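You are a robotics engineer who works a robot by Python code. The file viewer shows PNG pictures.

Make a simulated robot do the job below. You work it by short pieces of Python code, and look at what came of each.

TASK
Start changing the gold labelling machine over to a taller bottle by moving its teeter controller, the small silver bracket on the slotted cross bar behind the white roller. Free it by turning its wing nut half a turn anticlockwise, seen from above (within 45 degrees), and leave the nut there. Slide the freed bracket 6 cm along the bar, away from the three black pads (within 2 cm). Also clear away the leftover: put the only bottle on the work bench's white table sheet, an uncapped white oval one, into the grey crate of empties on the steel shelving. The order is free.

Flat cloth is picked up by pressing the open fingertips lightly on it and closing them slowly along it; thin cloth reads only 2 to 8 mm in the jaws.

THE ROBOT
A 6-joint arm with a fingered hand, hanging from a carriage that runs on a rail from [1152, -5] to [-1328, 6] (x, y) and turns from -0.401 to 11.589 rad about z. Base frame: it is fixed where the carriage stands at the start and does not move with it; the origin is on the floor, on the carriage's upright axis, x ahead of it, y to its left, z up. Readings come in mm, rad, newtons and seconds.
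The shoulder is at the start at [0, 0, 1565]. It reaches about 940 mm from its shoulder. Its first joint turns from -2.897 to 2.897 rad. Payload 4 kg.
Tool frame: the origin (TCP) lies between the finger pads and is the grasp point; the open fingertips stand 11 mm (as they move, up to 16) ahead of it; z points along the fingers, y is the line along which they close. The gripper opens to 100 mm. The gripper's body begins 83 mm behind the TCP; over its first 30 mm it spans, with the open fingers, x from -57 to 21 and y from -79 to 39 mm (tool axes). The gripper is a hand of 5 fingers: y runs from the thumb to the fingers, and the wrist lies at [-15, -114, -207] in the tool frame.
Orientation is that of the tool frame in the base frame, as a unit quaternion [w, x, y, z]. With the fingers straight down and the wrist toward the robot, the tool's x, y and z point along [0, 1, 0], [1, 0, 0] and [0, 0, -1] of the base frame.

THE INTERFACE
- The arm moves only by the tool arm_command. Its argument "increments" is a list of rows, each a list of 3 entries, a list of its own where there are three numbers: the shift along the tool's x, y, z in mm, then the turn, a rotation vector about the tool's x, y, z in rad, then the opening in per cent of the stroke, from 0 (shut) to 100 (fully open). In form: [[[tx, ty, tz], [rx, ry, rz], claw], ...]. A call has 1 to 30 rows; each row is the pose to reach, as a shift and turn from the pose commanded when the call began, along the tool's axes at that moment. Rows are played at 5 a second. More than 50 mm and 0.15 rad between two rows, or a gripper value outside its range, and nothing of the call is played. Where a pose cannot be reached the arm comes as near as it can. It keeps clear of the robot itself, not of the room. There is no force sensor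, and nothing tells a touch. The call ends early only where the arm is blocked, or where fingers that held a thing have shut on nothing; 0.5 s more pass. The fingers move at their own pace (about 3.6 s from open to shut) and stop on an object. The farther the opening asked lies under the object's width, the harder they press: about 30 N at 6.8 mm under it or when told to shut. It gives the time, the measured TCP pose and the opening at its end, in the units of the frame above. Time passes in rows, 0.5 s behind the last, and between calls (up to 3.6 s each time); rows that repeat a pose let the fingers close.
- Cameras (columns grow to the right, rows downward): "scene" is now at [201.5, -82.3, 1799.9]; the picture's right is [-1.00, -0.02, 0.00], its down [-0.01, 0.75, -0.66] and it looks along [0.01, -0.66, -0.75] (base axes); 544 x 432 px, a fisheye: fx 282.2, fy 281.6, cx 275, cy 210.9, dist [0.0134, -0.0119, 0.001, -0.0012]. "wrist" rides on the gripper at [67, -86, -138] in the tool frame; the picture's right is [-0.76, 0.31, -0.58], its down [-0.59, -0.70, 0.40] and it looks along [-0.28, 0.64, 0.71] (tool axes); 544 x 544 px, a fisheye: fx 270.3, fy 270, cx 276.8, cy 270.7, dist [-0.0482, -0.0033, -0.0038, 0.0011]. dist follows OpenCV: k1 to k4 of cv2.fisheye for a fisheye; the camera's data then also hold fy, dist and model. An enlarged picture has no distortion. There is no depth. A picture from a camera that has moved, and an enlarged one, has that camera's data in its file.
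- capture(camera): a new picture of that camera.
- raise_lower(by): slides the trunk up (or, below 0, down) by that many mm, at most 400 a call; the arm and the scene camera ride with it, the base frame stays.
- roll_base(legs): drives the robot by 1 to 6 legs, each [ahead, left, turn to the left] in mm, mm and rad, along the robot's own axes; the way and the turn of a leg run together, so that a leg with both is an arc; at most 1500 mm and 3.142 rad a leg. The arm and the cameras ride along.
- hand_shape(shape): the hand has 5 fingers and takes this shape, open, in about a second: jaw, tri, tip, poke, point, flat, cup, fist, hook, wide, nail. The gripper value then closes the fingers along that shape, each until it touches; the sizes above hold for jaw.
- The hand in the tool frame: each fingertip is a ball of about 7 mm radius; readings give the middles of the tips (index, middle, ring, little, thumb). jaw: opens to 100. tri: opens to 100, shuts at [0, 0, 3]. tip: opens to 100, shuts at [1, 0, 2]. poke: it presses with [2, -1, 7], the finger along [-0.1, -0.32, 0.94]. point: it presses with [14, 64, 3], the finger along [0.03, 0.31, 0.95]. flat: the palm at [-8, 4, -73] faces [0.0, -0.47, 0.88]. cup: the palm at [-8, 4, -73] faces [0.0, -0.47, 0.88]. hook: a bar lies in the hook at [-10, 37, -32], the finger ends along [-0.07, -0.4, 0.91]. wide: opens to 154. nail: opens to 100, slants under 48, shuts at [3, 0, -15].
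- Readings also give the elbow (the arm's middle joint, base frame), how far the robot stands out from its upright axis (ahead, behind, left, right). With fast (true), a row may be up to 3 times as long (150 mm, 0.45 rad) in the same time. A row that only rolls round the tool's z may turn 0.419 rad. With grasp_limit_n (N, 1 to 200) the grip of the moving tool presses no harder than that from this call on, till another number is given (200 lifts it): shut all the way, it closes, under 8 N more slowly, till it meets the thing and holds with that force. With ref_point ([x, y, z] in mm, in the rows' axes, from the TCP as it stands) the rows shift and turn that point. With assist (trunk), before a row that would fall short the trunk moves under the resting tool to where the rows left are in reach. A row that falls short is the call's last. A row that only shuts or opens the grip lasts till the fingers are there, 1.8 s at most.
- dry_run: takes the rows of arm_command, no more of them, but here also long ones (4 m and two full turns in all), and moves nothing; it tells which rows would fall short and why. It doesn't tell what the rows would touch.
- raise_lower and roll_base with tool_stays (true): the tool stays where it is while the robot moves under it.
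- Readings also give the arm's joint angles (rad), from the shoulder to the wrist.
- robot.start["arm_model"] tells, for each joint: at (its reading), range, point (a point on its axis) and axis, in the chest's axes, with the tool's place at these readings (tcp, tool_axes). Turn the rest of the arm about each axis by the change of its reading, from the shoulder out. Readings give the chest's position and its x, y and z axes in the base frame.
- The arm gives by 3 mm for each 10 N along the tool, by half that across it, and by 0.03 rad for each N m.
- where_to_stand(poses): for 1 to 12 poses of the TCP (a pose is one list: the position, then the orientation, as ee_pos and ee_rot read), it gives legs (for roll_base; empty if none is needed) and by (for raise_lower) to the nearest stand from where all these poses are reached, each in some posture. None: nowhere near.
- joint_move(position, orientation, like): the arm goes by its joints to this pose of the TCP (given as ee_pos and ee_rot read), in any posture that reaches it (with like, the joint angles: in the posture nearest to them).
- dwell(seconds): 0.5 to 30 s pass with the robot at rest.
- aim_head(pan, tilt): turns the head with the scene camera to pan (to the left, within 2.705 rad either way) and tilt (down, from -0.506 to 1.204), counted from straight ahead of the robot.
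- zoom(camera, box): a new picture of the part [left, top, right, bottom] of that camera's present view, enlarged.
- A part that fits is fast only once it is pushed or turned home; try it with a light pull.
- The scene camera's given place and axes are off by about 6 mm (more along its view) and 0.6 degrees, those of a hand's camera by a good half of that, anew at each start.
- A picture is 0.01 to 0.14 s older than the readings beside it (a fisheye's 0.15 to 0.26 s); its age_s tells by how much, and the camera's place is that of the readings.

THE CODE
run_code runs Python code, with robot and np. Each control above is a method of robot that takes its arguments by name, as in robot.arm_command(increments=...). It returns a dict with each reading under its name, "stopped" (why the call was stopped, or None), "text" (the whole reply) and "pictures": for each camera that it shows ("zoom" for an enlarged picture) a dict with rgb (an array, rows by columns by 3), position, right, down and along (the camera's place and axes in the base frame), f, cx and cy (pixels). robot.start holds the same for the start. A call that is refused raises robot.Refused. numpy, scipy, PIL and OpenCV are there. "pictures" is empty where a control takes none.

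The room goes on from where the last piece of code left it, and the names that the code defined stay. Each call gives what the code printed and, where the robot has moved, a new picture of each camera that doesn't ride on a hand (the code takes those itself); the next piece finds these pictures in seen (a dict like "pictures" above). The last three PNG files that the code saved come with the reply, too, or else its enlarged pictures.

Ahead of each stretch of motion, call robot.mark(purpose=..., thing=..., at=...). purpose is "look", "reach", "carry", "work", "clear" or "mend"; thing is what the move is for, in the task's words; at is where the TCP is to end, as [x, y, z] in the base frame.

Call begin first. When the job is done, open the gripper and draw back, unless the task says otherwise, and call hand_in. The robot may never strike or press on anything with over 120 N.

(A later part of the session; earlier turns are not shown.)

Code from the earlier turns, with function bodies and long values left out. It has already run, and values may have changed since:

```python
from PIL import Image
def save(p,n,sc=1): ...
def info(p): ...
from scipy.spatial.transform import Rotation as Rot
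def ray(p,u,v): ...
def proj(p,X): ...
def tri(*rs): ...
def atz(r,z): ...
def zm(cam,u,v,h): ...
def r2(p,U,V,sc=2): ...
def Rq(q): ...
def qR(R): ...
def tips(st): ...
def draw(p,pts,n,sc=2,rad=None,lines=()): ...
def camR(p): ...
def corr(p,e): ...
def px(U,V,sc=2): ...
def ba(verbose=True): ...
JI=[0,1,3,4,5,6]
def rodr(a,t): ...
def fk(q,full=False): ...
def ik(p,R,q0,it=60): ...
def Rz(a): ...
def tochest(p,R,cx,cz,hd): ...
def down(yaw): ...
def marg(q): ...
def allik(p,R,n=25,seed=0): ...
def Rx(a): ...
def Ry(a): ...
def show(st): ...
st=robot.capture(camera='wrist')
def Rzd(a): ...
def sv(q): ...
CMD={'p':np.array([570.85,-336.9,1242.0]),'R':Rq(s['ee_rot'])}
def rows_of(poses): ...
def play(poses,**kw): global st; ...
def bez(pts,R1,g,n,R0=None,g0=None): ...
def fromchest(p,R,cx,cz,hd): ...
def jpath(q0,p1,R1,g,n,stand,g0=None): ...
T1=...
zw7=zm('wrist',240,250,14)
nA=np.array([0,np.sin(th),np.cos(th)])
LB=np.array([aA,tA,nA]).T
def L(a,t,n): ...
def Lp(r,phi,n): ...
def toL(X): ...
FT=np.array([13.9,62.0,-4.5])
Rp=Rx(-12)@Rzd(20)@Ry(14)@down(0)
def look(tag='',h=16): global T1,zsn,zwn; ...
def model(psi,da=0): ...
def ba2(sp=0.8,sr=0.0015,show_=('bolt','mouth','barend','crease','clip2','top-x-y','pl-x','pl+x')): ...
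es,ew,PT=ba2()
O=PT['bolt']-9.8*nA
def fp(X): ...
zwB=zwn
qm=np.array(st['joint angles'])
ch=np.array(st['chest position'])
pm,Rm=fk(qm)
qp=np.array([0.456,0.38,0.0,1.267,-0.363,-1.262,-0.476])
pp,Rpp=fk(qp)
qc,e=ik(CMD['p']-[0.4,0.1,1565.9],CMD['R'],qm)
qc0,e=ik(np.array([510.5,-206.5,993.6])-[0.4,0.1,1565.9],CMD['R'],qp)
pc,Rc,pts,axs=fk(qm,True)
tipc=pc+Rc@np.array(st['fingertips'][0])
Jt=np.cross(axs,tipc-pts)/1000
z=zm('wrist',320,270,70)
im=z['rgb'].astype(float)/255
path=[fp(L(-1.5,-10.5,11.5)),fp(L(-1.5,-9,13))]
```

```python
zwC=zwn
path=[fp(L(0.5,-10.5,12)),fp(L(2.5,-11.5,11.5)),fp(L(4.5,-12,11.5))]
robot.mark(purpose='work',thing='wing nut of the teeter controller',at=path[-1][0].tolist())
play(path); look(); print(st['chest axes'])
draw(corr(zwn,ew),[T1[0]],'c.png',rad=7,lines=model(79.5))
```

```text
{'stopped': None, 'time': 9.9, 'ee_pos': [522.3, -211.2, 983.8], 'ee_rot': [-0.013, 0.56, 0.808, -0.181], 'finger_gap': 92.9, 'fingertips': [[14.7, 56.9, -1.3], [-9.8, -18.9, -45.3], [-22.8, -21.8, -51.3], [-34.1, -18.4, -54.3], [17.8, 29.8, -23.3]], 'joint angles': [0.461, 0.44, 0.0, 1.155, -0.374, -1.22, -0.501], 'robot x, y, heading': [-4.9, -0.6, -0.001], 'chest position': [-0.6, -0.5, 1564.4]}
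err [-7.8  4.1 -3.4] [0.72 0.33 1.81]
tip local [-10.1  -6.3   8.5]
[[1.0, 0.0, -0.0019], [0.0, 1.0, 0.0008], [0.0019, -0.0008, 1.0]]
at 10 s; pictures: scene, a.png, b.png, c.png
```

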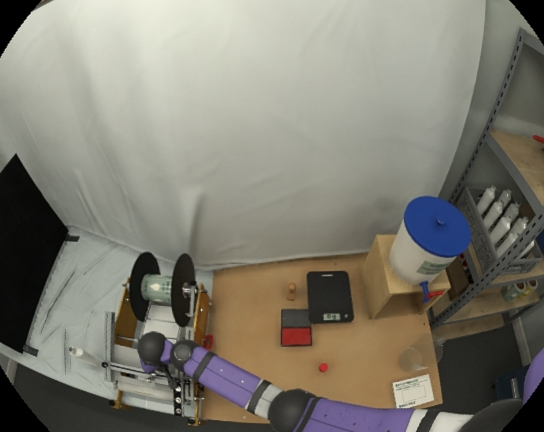

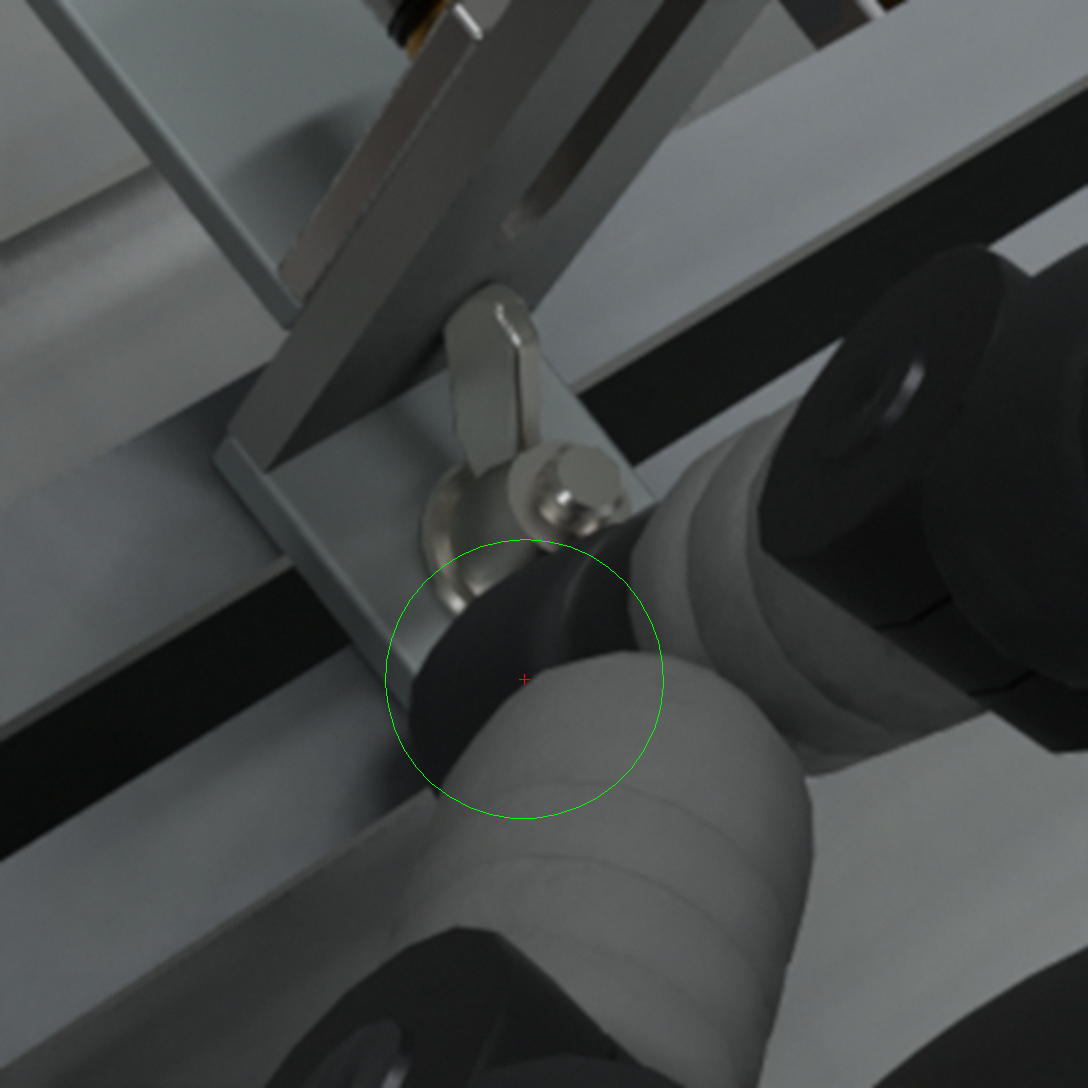

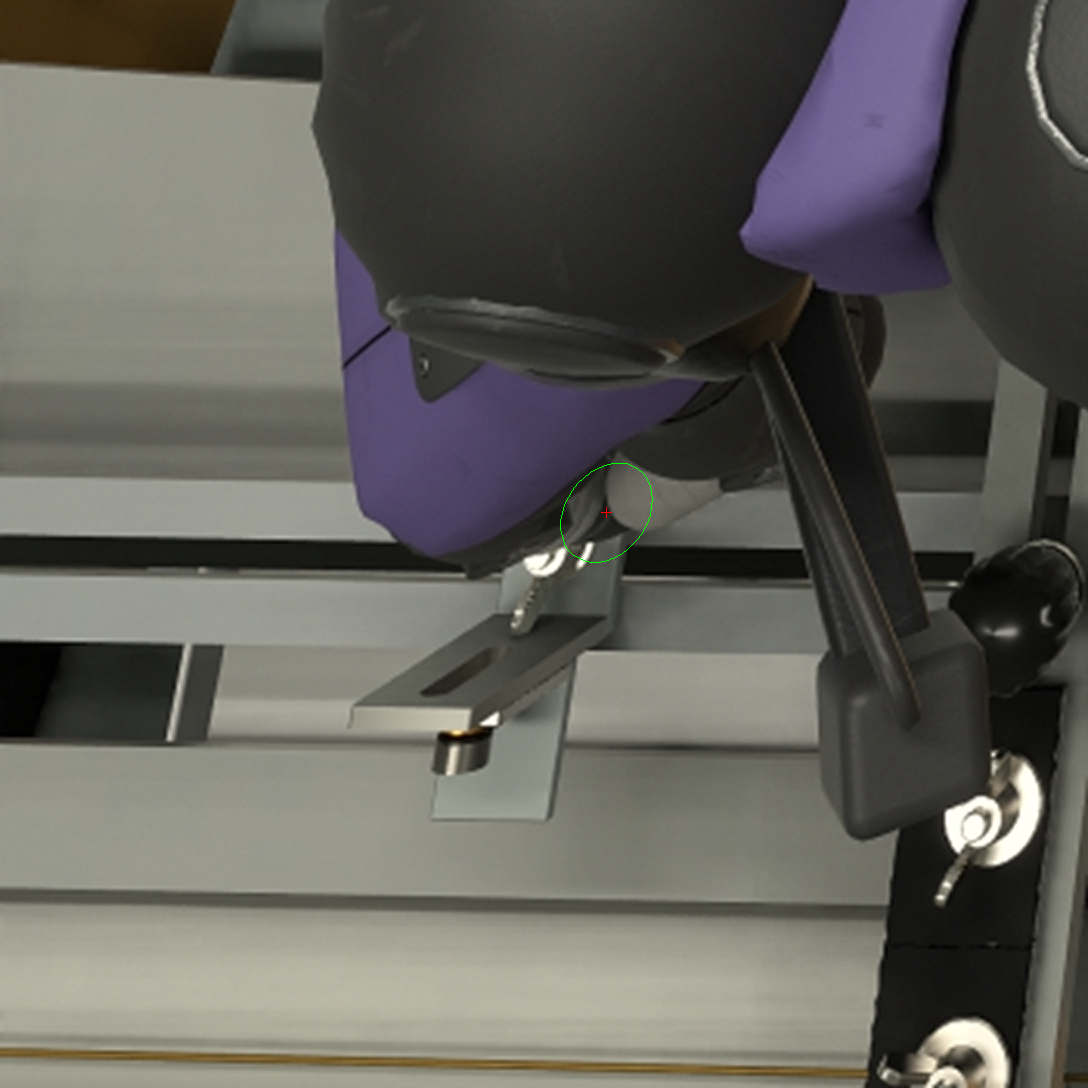

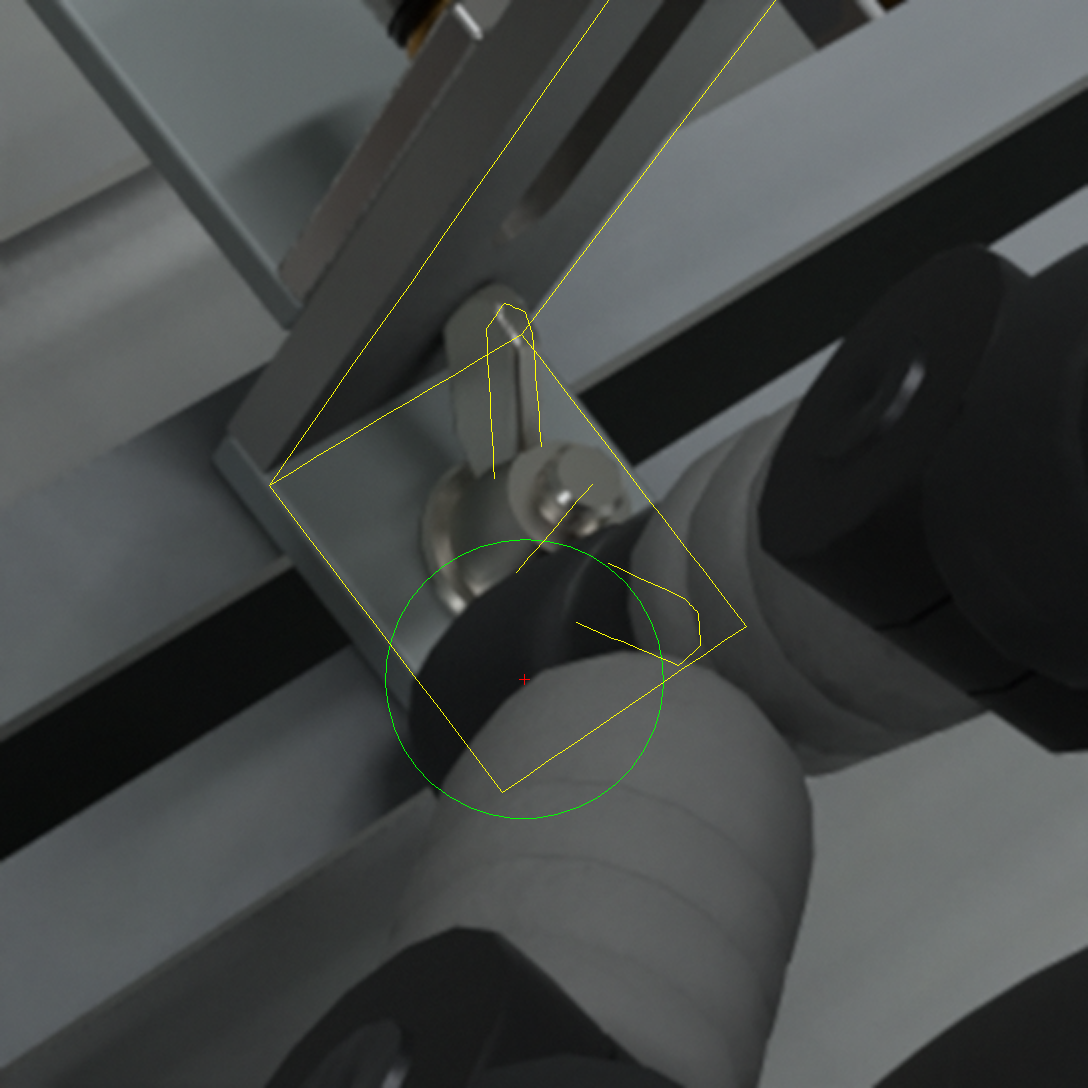

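```python
zwD=zwn
Rp0=Rp.copy()
def fpy(X,yaw):
    R=rodr(nA,np.radians(yaw))@Rp0; return (np.array(X)-R@FT,R,100)
path=[fpy(L(6,-12.3,11.5),2),fpy(L(7.5,-12.3,11.5),4),fpy(L(9,-12,11.5),6)]
robot.mark(purpose='work',thing='wing nut of the teeter controller',at=path[-1][0].tolist())
play(path); look(); print(st['chest axes'])
draw(corr(zwn,ew),[T1[0]],'c.png',rad=7,lines=model(100))
```

```text
{'stopped': None, 'time': 11.5, 'ee_pos': [539.6, -220.2, 986.7], 'ee_rot': [-0.015, 0.529, 0.826, -0.196], 'finger_gap': 0.3, 'fingertips': [[5.8, 76.2, -12.2], [-9.8, -18.9, -45.3], [-22.8, -21.8, -51.3], [-34.1, -18.4, -54.3], [17.8, 29.8, -23.3]], 'joint angles': [0.456, 0.515, 0.0, 1.047, -0.37, -1.218, -0.578], 'robot x, y, heading': [-4.5, -0.6, -0.001], 'chest position': [0.0, 0.1, 1564.7]}
err [ 1.   0.  -2.4] [-0.1  -0.07  0.23]
tip local [ 27.5 -11.9  12.9]
[[1.0, 0.0001, 0.0], [-0.0001, 1.0, 0.0], [0.0, 0.0, 1.0]]
at 11 s; pictures: scene, a.png, b.png, c.png
```

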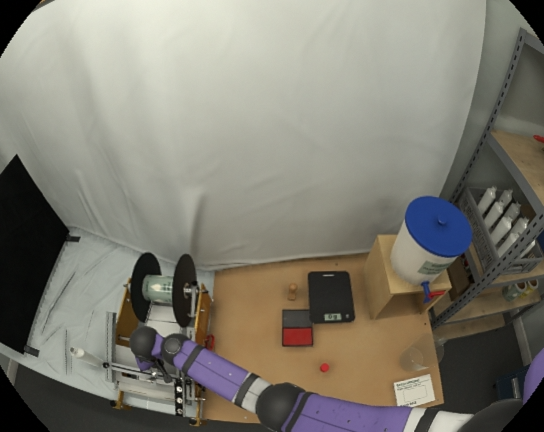

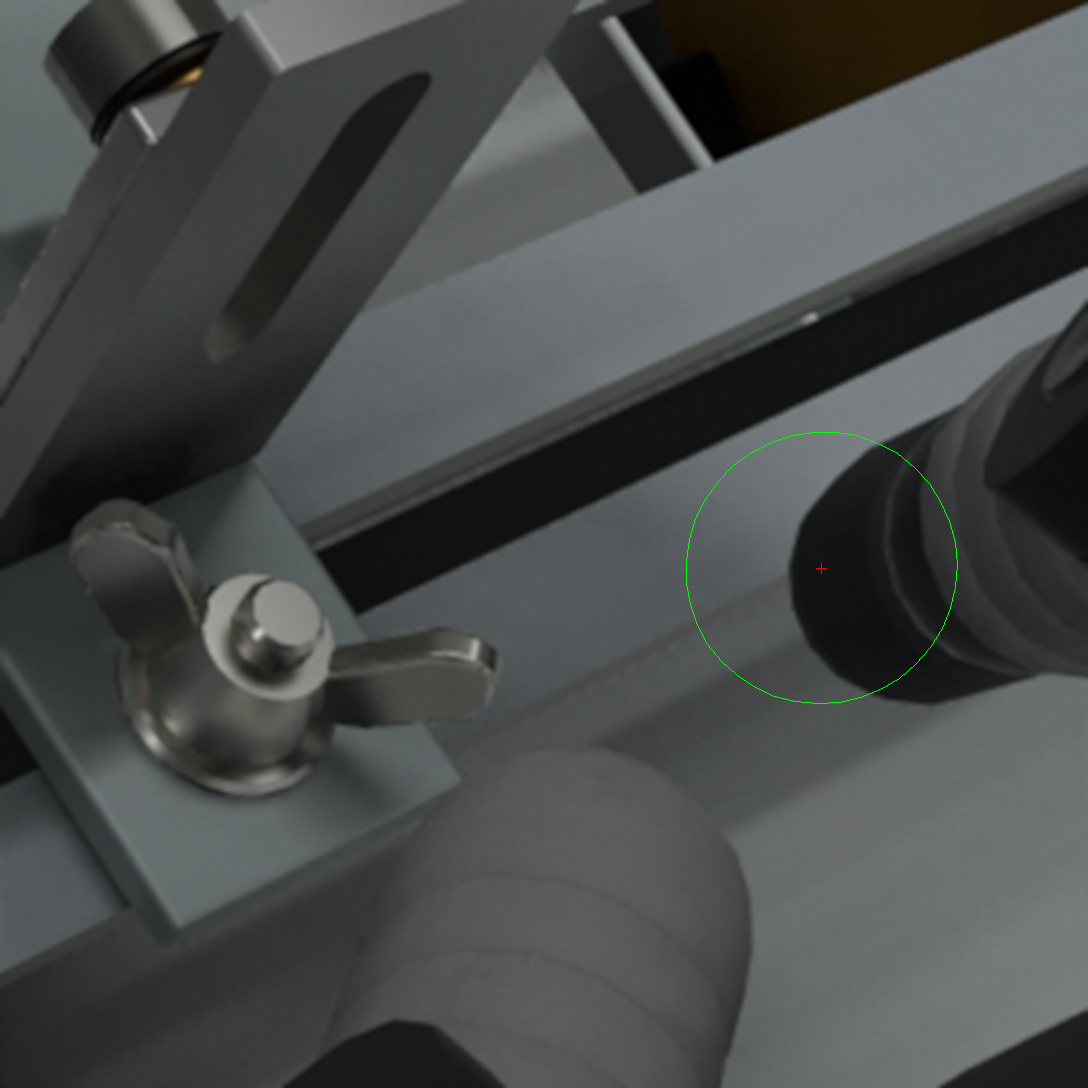

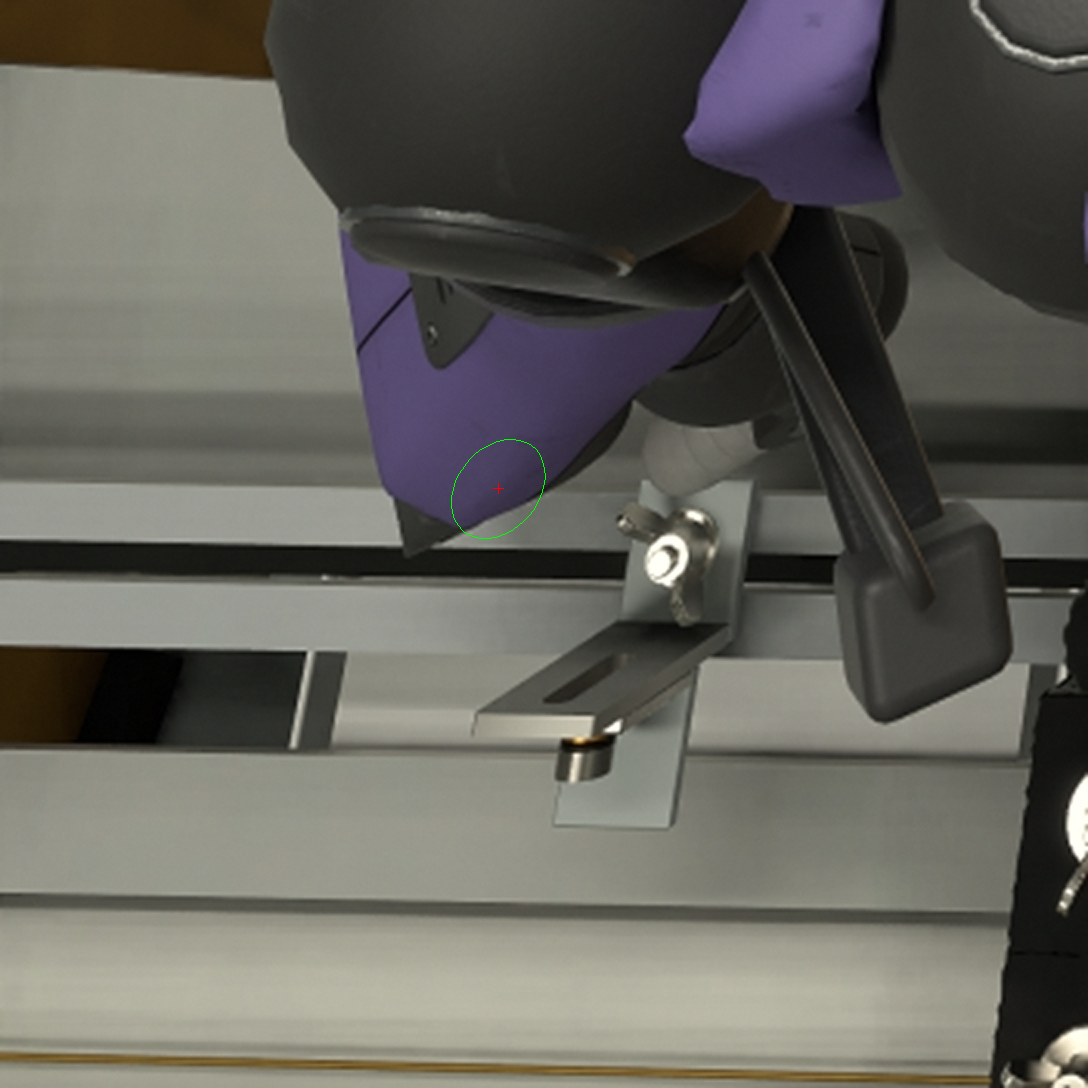

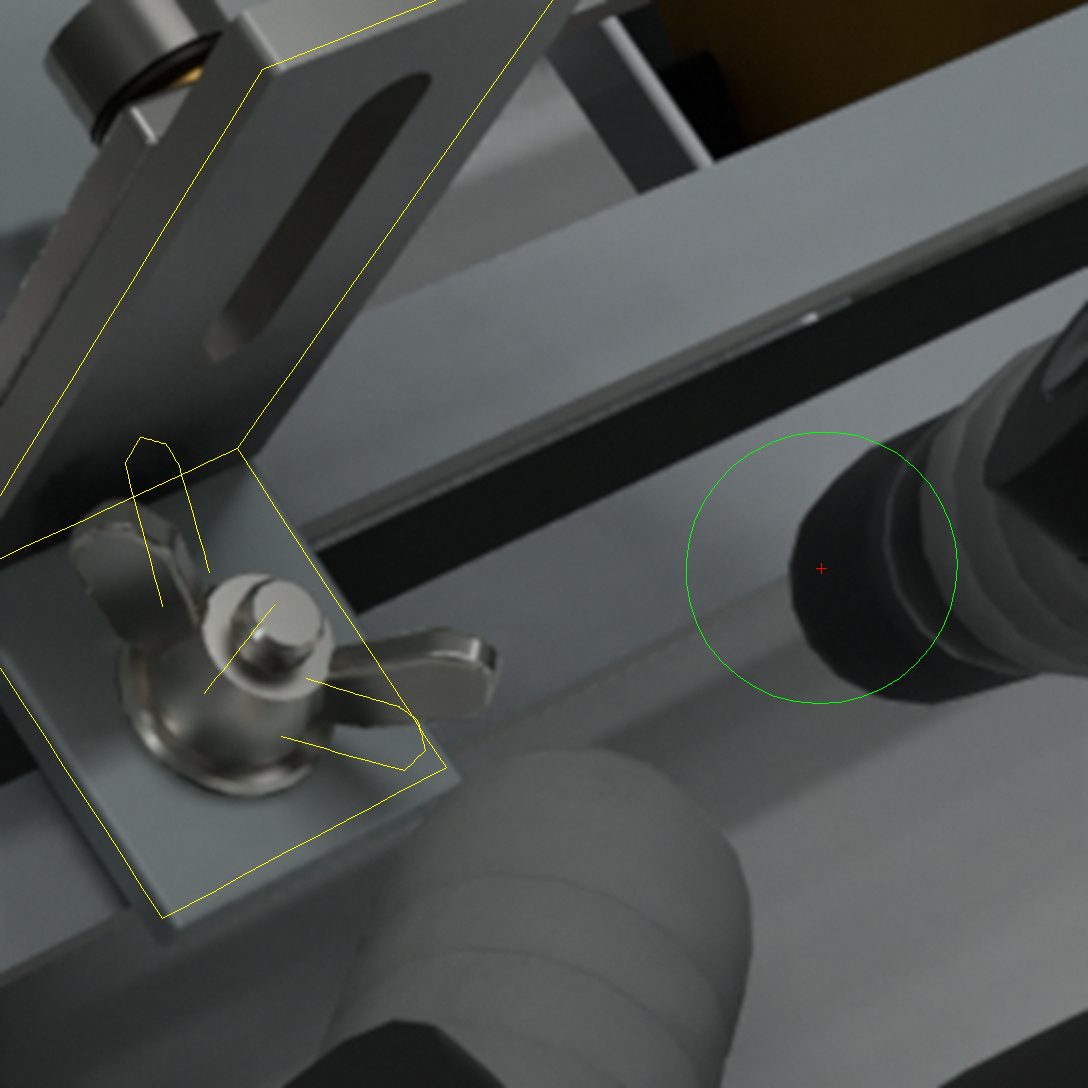

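```python
zwE=zwn
def onplane(p,U,V,n):
    o,d=r2(p,U,V); lam=(n-(o-O)@nA)/(d@nA); return toL(o+lam*d)
def wingang(p,a,b):
    A=onplane(p,*a,12.2);B=onplane(p,*b,12.2); print(A.round(1),B.round(1)); return np.degrees(np.arctan2(A[1]-B[1],A[0]-B[0]))
print(wingang(corr(zwE,ew),(130,512),(468,645)), wingang(corr(zw7,ew),(493,440),(632,642)))
d=robot.dry_run(increments=[[[0,0,0],[0,0,0],100]]); print(d['text'], L(9,-12,11.5))
look()
```

```text
[-5.5  6.6 12.2] [ 6.6 -6.8 12.2]
[ 2.4  7.8 12.2] [-0.6 -9.8 12.2]
132.17528059227556 80.3947719379319
every row is in reach
fingertips at the last pose, as now bent (base frame): [[606.0, -184.0, 972.0], [538.0, -222.0, 1037.0], [542.0, -233.0, 1046.0], [550.0, -240.0, 1050.0], [563.0, -186.0, 996.0]] [ 587.43562294 -184.20466367  969.72300738]
tip local [ 27.5 -11.9  12.9]
at 11 s; pictures: scene, a.png, b.png
```

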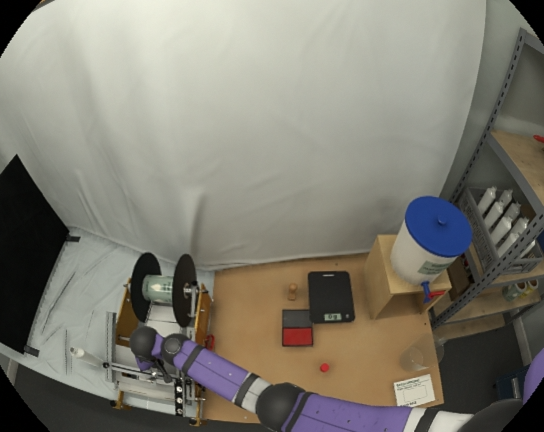

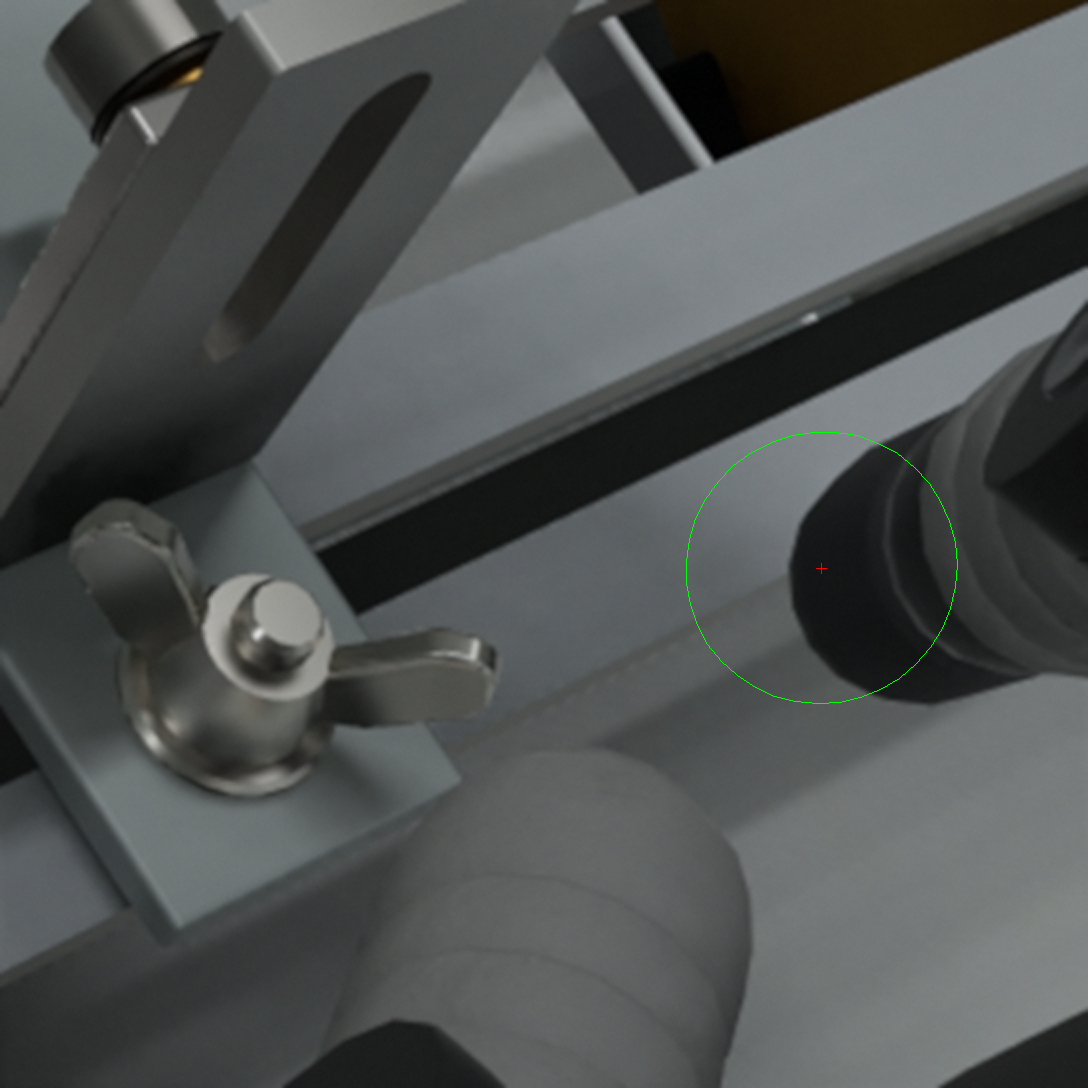

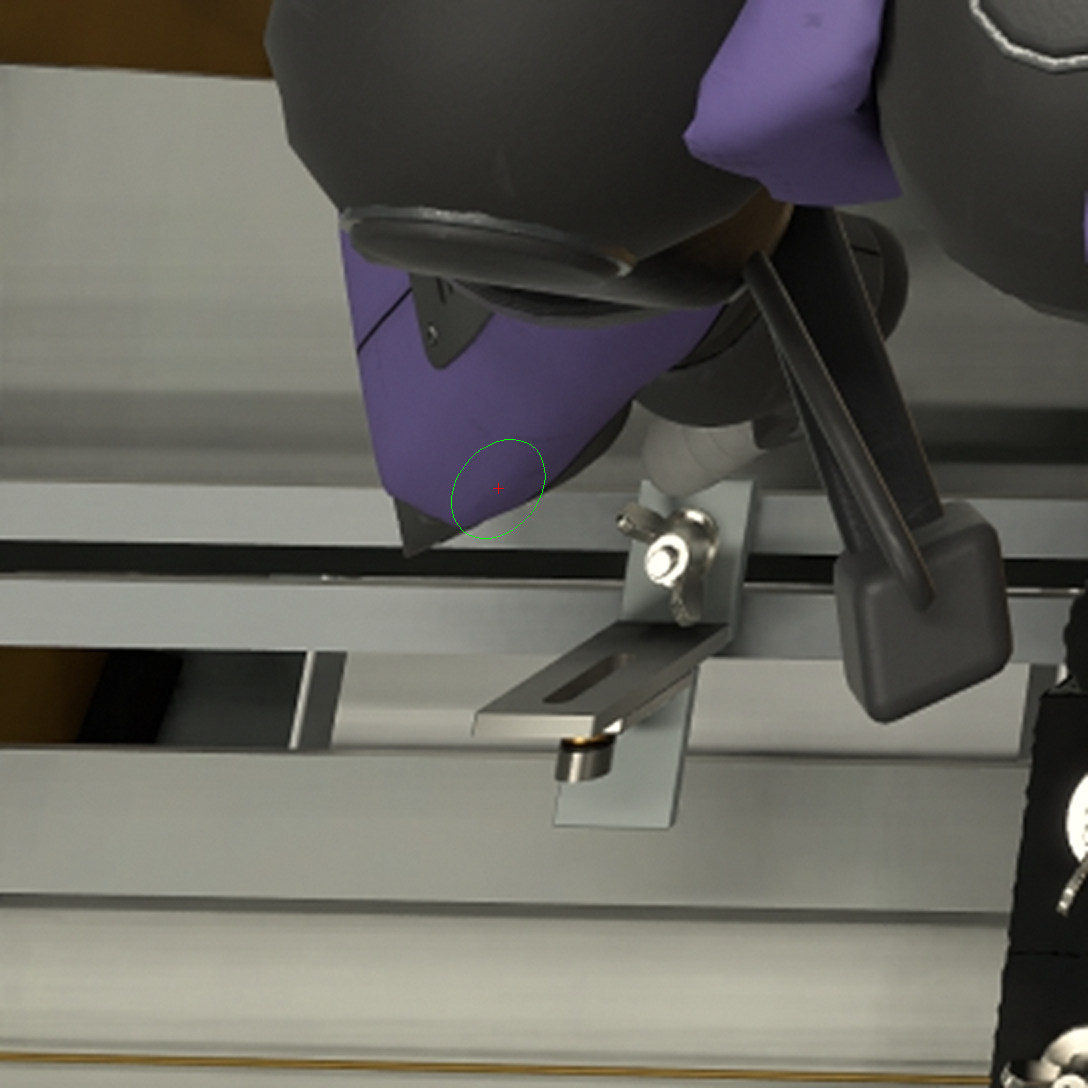

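```python
path=[fpy(L(8,-18,13.5),6),fpy(L(4,-21,14),6),fpy(L(-1,-21,14),6),fpy(L(-5,-19,13),6),fpy(L(-6.5,-16,12),6),fpy(L(-6,-13,11.3),6)]
path+=[fpy(Lp(12.2,a,11),6+(a-250)*0.1) for a in (250,259,268,277,286,295,304,313)]
robot.mark(purpose='work',thing='wing nut of the teeter controller',at=path[-1][0].tolist())
play(path); look(); print(st['chest axes'], toL(Lp(12.2,313,11)))
draw(corr(zwn,ew),[T1[0]],'c.png',rad=7,lines=model(172))
```

```text
{'stopped': None, 'time': 14.8, 'ee_pos': [543.6, -224.2, 989.2], 'ee_rot': [-0.021, 0.482, 0.851, -0.207], 'finger_gap': 93.3, 'fingertips': [[13.7, 57.1, -1.2], [-9.8, -18.9, -45.3], [-22.8, -21.8, -51.3], [-34.1, -18.4, -54.3], [17.8, 29.8, -23.3]], 'joint angles': [0.466, 0.571, 0.0, 0.96, -0.429, -1.229, -0.632], 'robot x, y, heading': [-4.8, -0.6, -0.001], 'chest position': [-0.5, -0.1, 1564.9]}
err [ 0.9 -1.9 -0.2] [-0.11 -0.14  0.22]
tip local [  4.5 -13.3   7.8]
[[1.0, -0.0001, -0.0003], [0.0001, 1.0, -0.0002], [0.0003, 0.0002, 1.0]] [ 8.32037999 -8.92251516 11.        ]
at 15 s; pictures: scene, a.png, b.png, c.png
```

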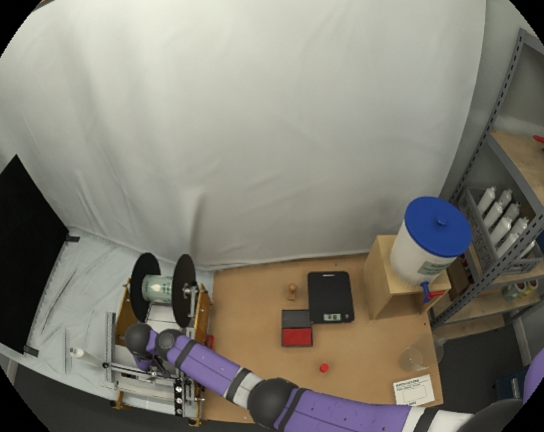

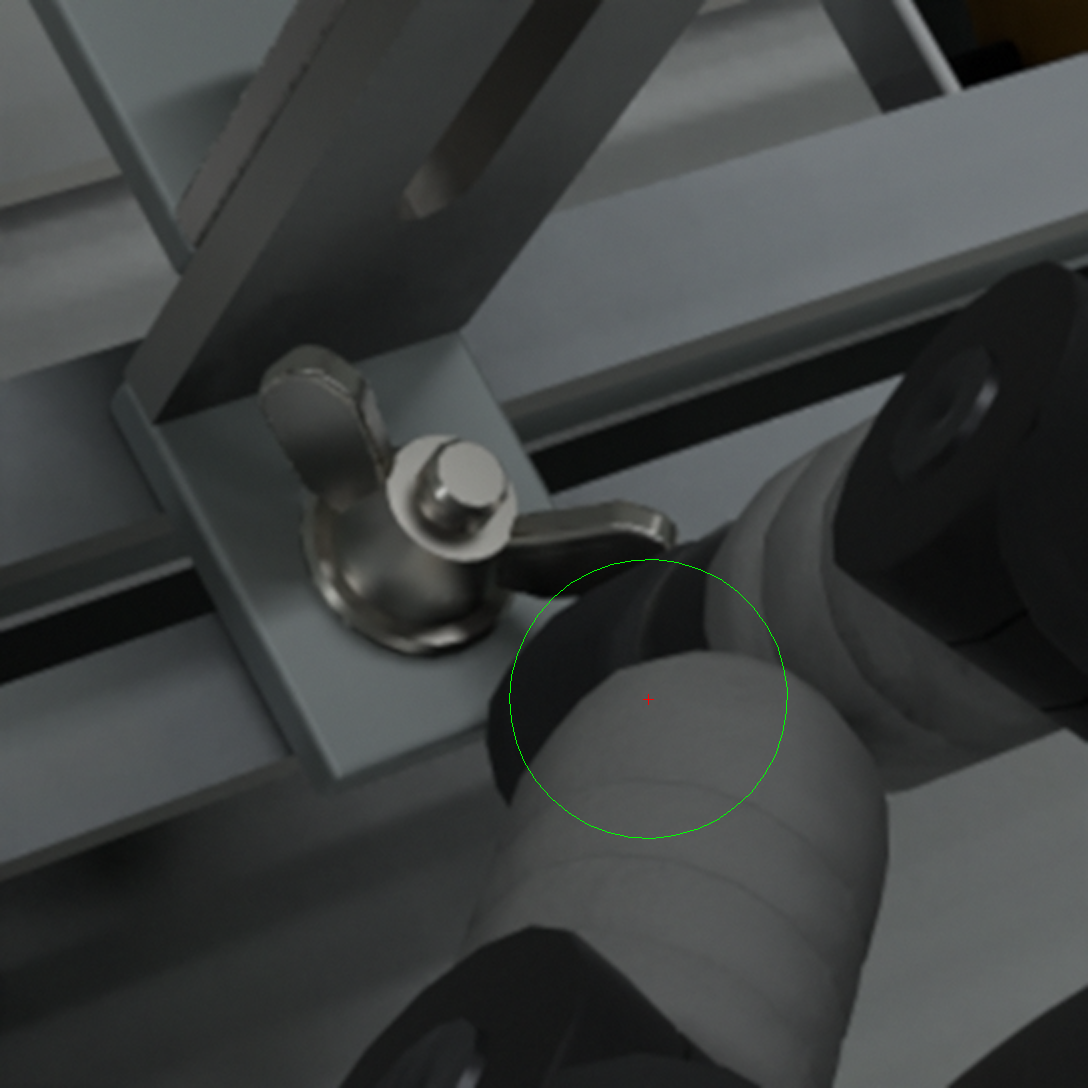

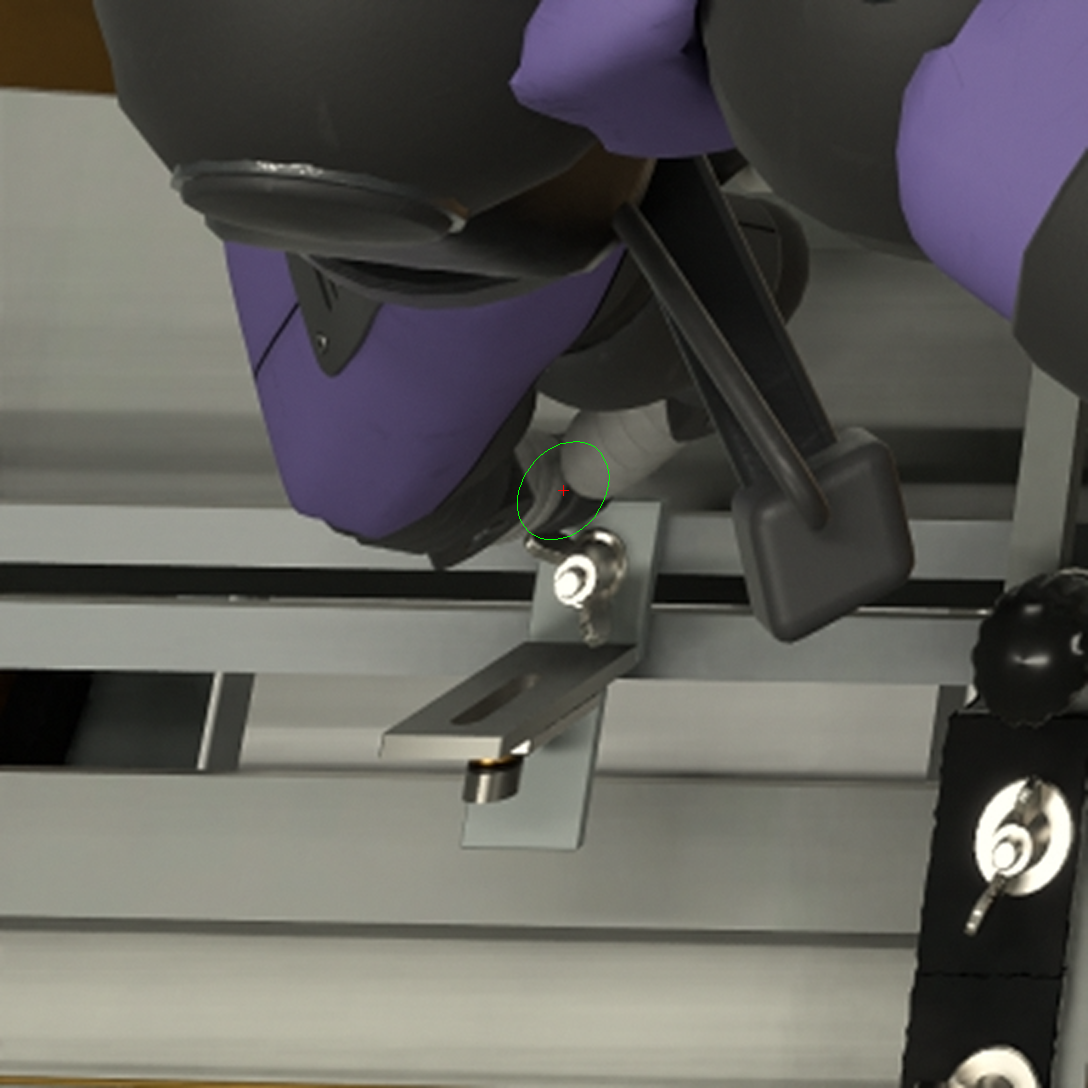

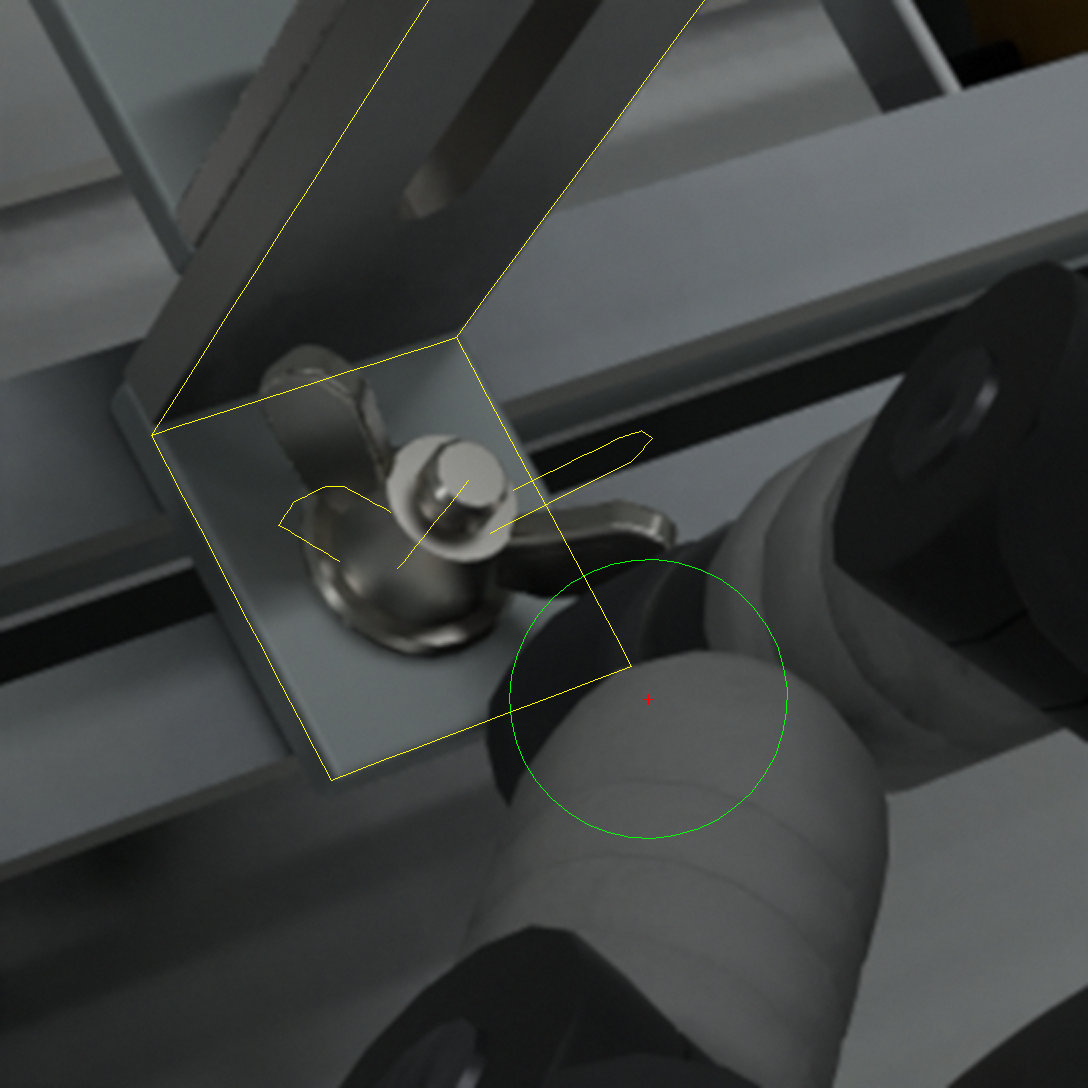

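```python
zwF=zwn
def C_(r,a,n): return Lp(r,a,n)+LB@np.array([0,1.0,0])
path=[fpy(C_(11.5,a,11.3),12.3) for a in (319,326,333,340,347,354,360)]
robot.mark(purpose='work',thing='wing nut of the teeter controller',at=path[-1][0].tolist())
play(path); look(); print(st['chest axes'], toL(C_(11.5,360,11.3)))
draw(corr(zwn,ew),[T1[0]],'c.png',rad=7,lines=model(200))
```

```text
{'stopped': None, 'time': 16.6, 'ee_pos': [548.6, -213.0, 985.2], 'ee_rot': [-0.02, 0.485, 0.849, -0.208], 'finger_gap': 0.2, 'fingertips': [[13.9, 64.1, -5.2], [-9.8, -18.9, -45.3], [-22.8, -21.8, -51.3], [-34.1, -18.4, -54.3], [17.8, 29.8, -23.3]], 'joint angles': [0.438, 0.565, 0.0, 0.958, -0.384, -1.222, -0.644], 'robot x, y, heading': [-4.8, -0.6, -0.001], 'chest position': [-0.2, -0.1, 1564.9]}
err [ 2.7 -0.1 -0.9] [-0.32 -0.25 -0.16]
tip local [16.3  2.2 10.6]
[[1.0, 0.0, 0.0002], [0.0, 1.0, -0.0002], [-0.0002, 0.0002, 1.0]] [11.5  1.  11.3]
at 17 s; pictures: scene, a.png, b.png, c.png
```

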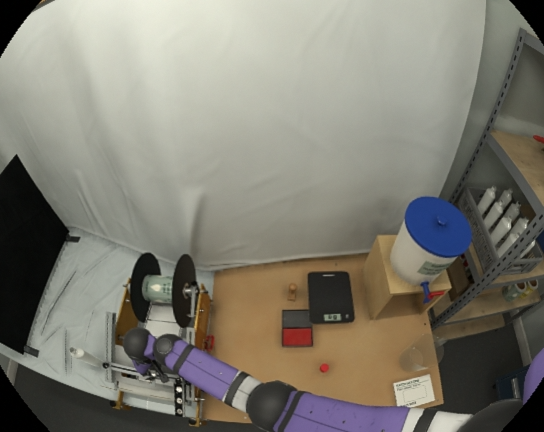

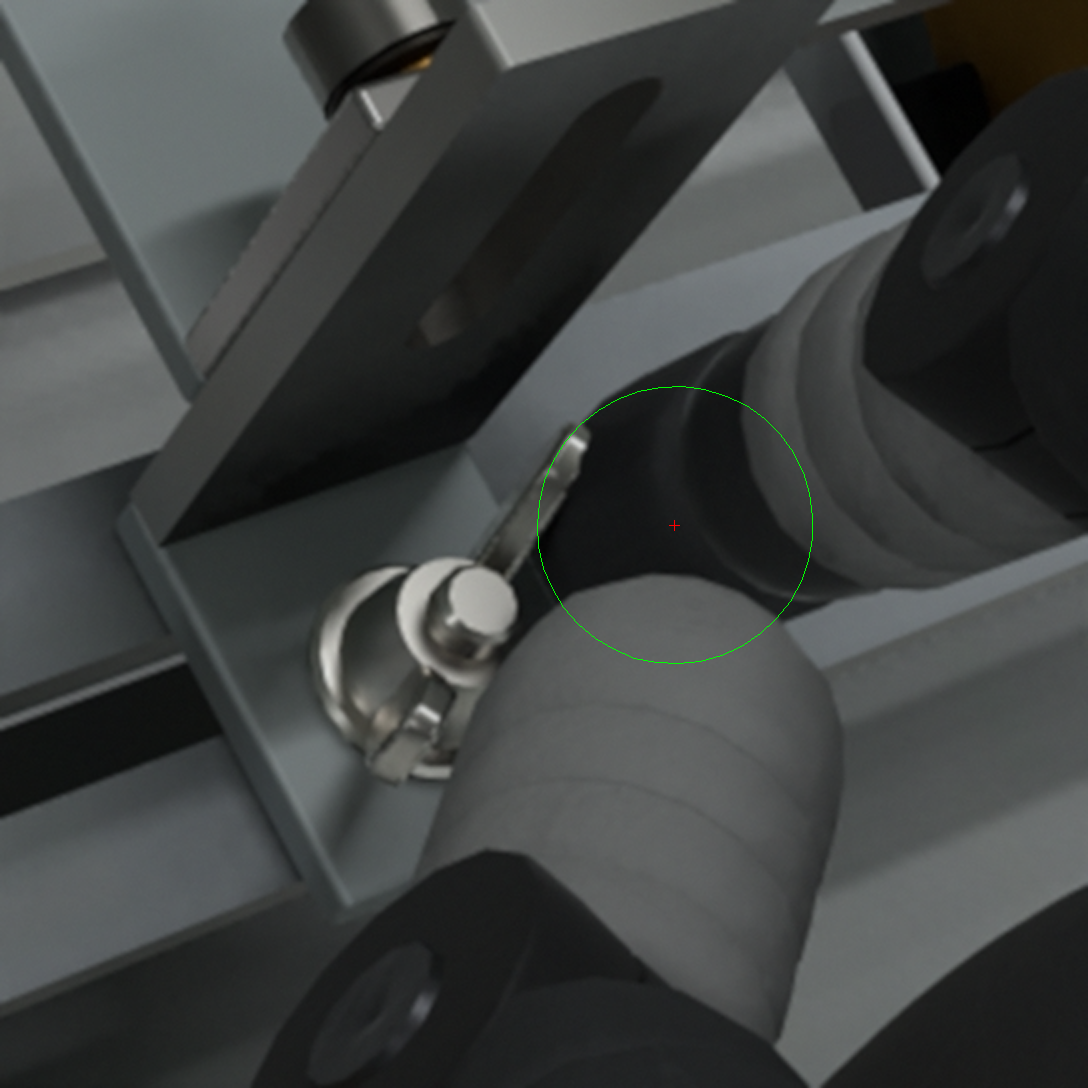

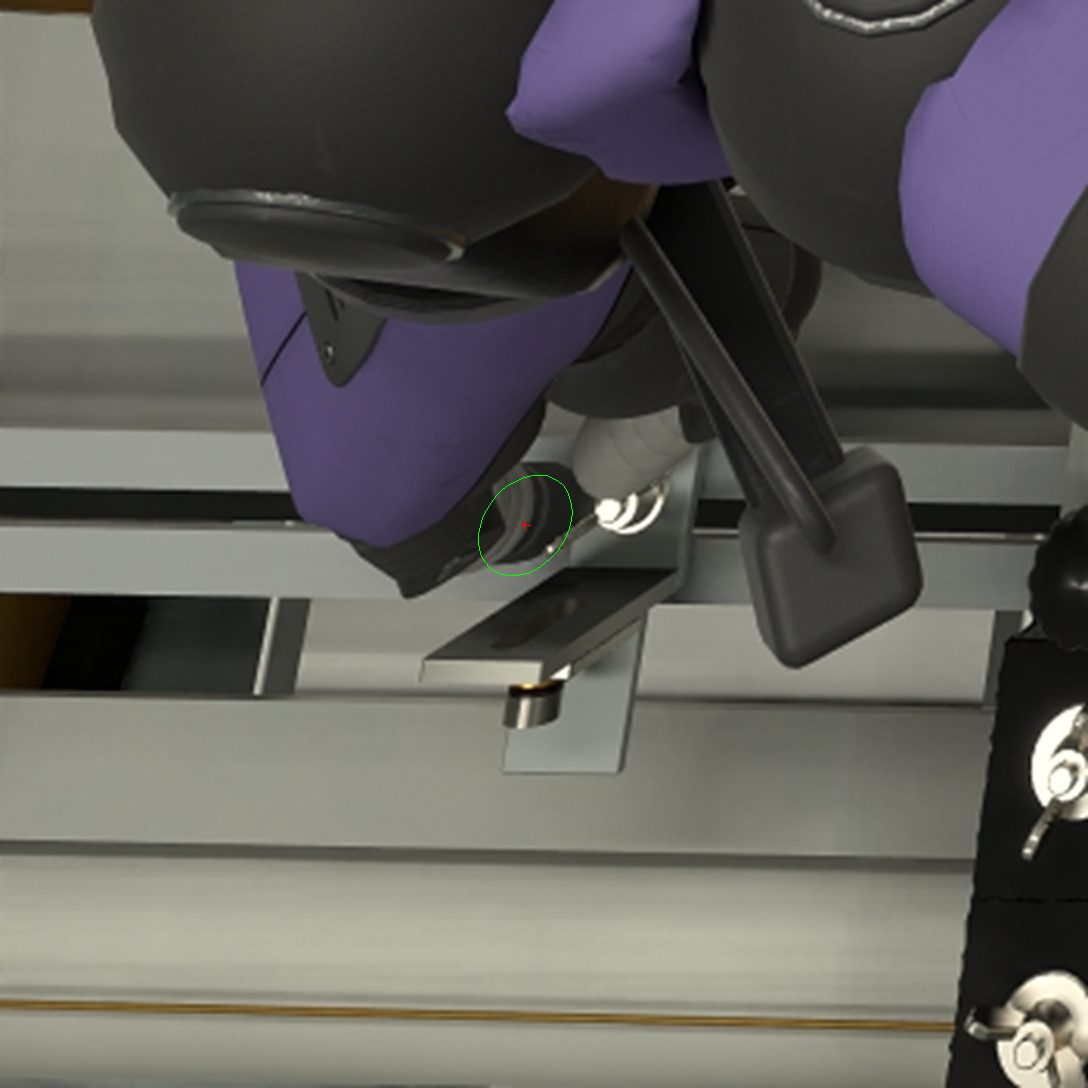

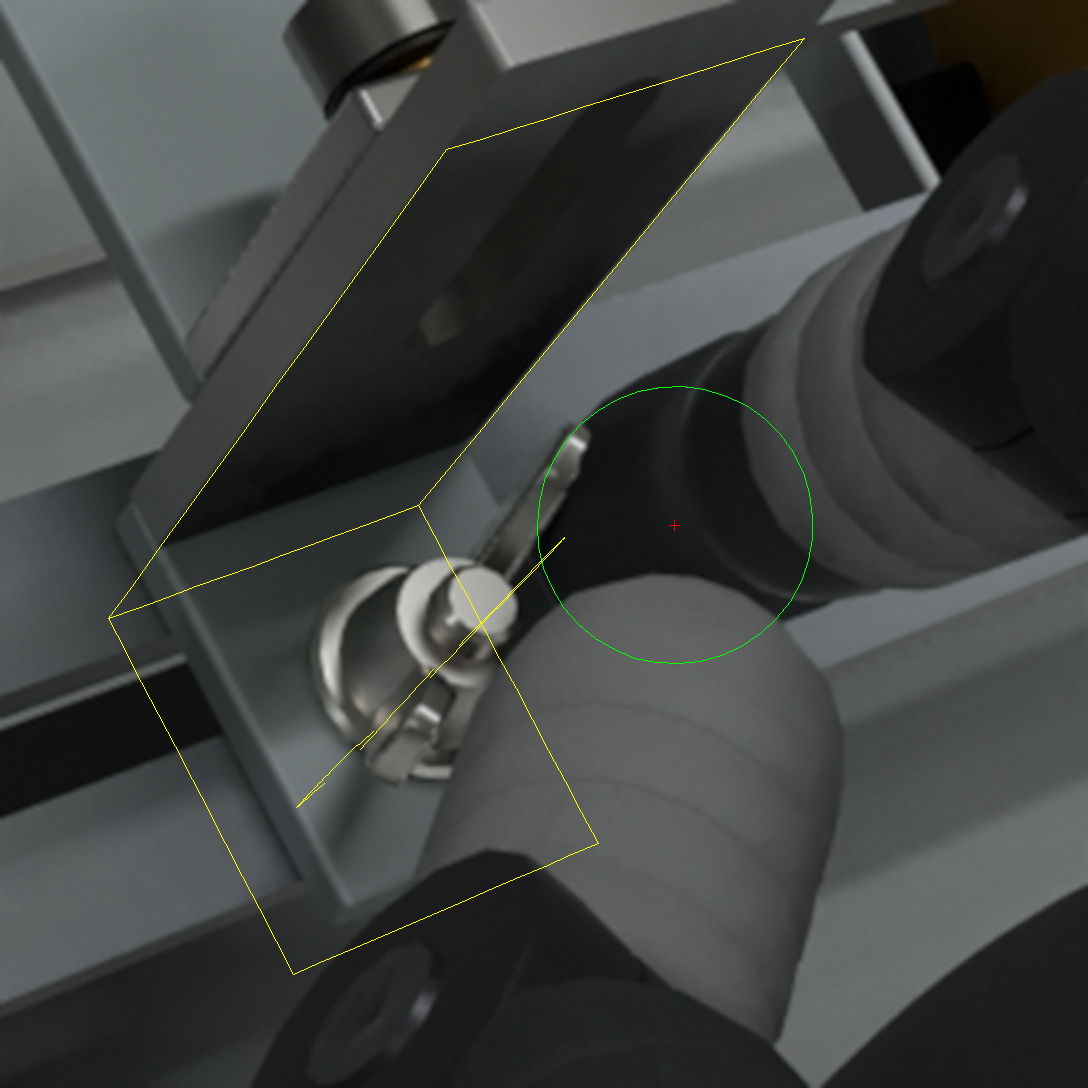

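```python
zwG=zwn; print(wingang(corr(zwG,ew),(425,718),(575,443))%360)
path=[fpy(L(12.3,2.5,11),12.3),fpy(L(12.3,4,10.8),12.3),fpy(L(11.8,5.5,10.6),12.3)]
robot.mark(purpose='work',thing='wing nut of the teeter controller',at=path[-1][0].tolist())
play(path); look(); print(st['chest axes'])
draw(corr(zwn,ew),[T1[0]],'c.png',rad=7,lines=model(235,2.4))
```

```text
[-3.2 -2.7 12.2] [12.3  7.6 12.2]
213.53345731738997
{'stopped': None, 'time': 17.8, 'ee_pos': [546.2, -210.2, 983.5], 'ee_rot': [-0.021, 0.485, 0.849, -0.207], 'finger_gap': 0.2, 'fingertips': [[13.8, 61.7, -3.3], [-9.8, -18.9, -45.3], [-22.8, -21.8, -51.3], [-34.1, -18.4, -54.3], [17.8, 29.8, -23.3]], 'joint angles': [0.433, 0.559, 0.0, 0.963, -0.38, -1.218, -0.642], 'robot x, y, heading': [-4.8, -0.6, -0.001], 'chest position': [-0.1, -0.1, 1564.9]}
err [ 0.  -1.2 -0.3] [-0.17 -0.21 -0.18]
tip local [11.6  4.1  8.8]
[[1.0, 0.0, 0.0002], [0.0, 1.0, -0.0002], [-0.0002, 0.0002, 1.0]]
at 18 s; pictures: scene, a.png, b.png, c.png
```

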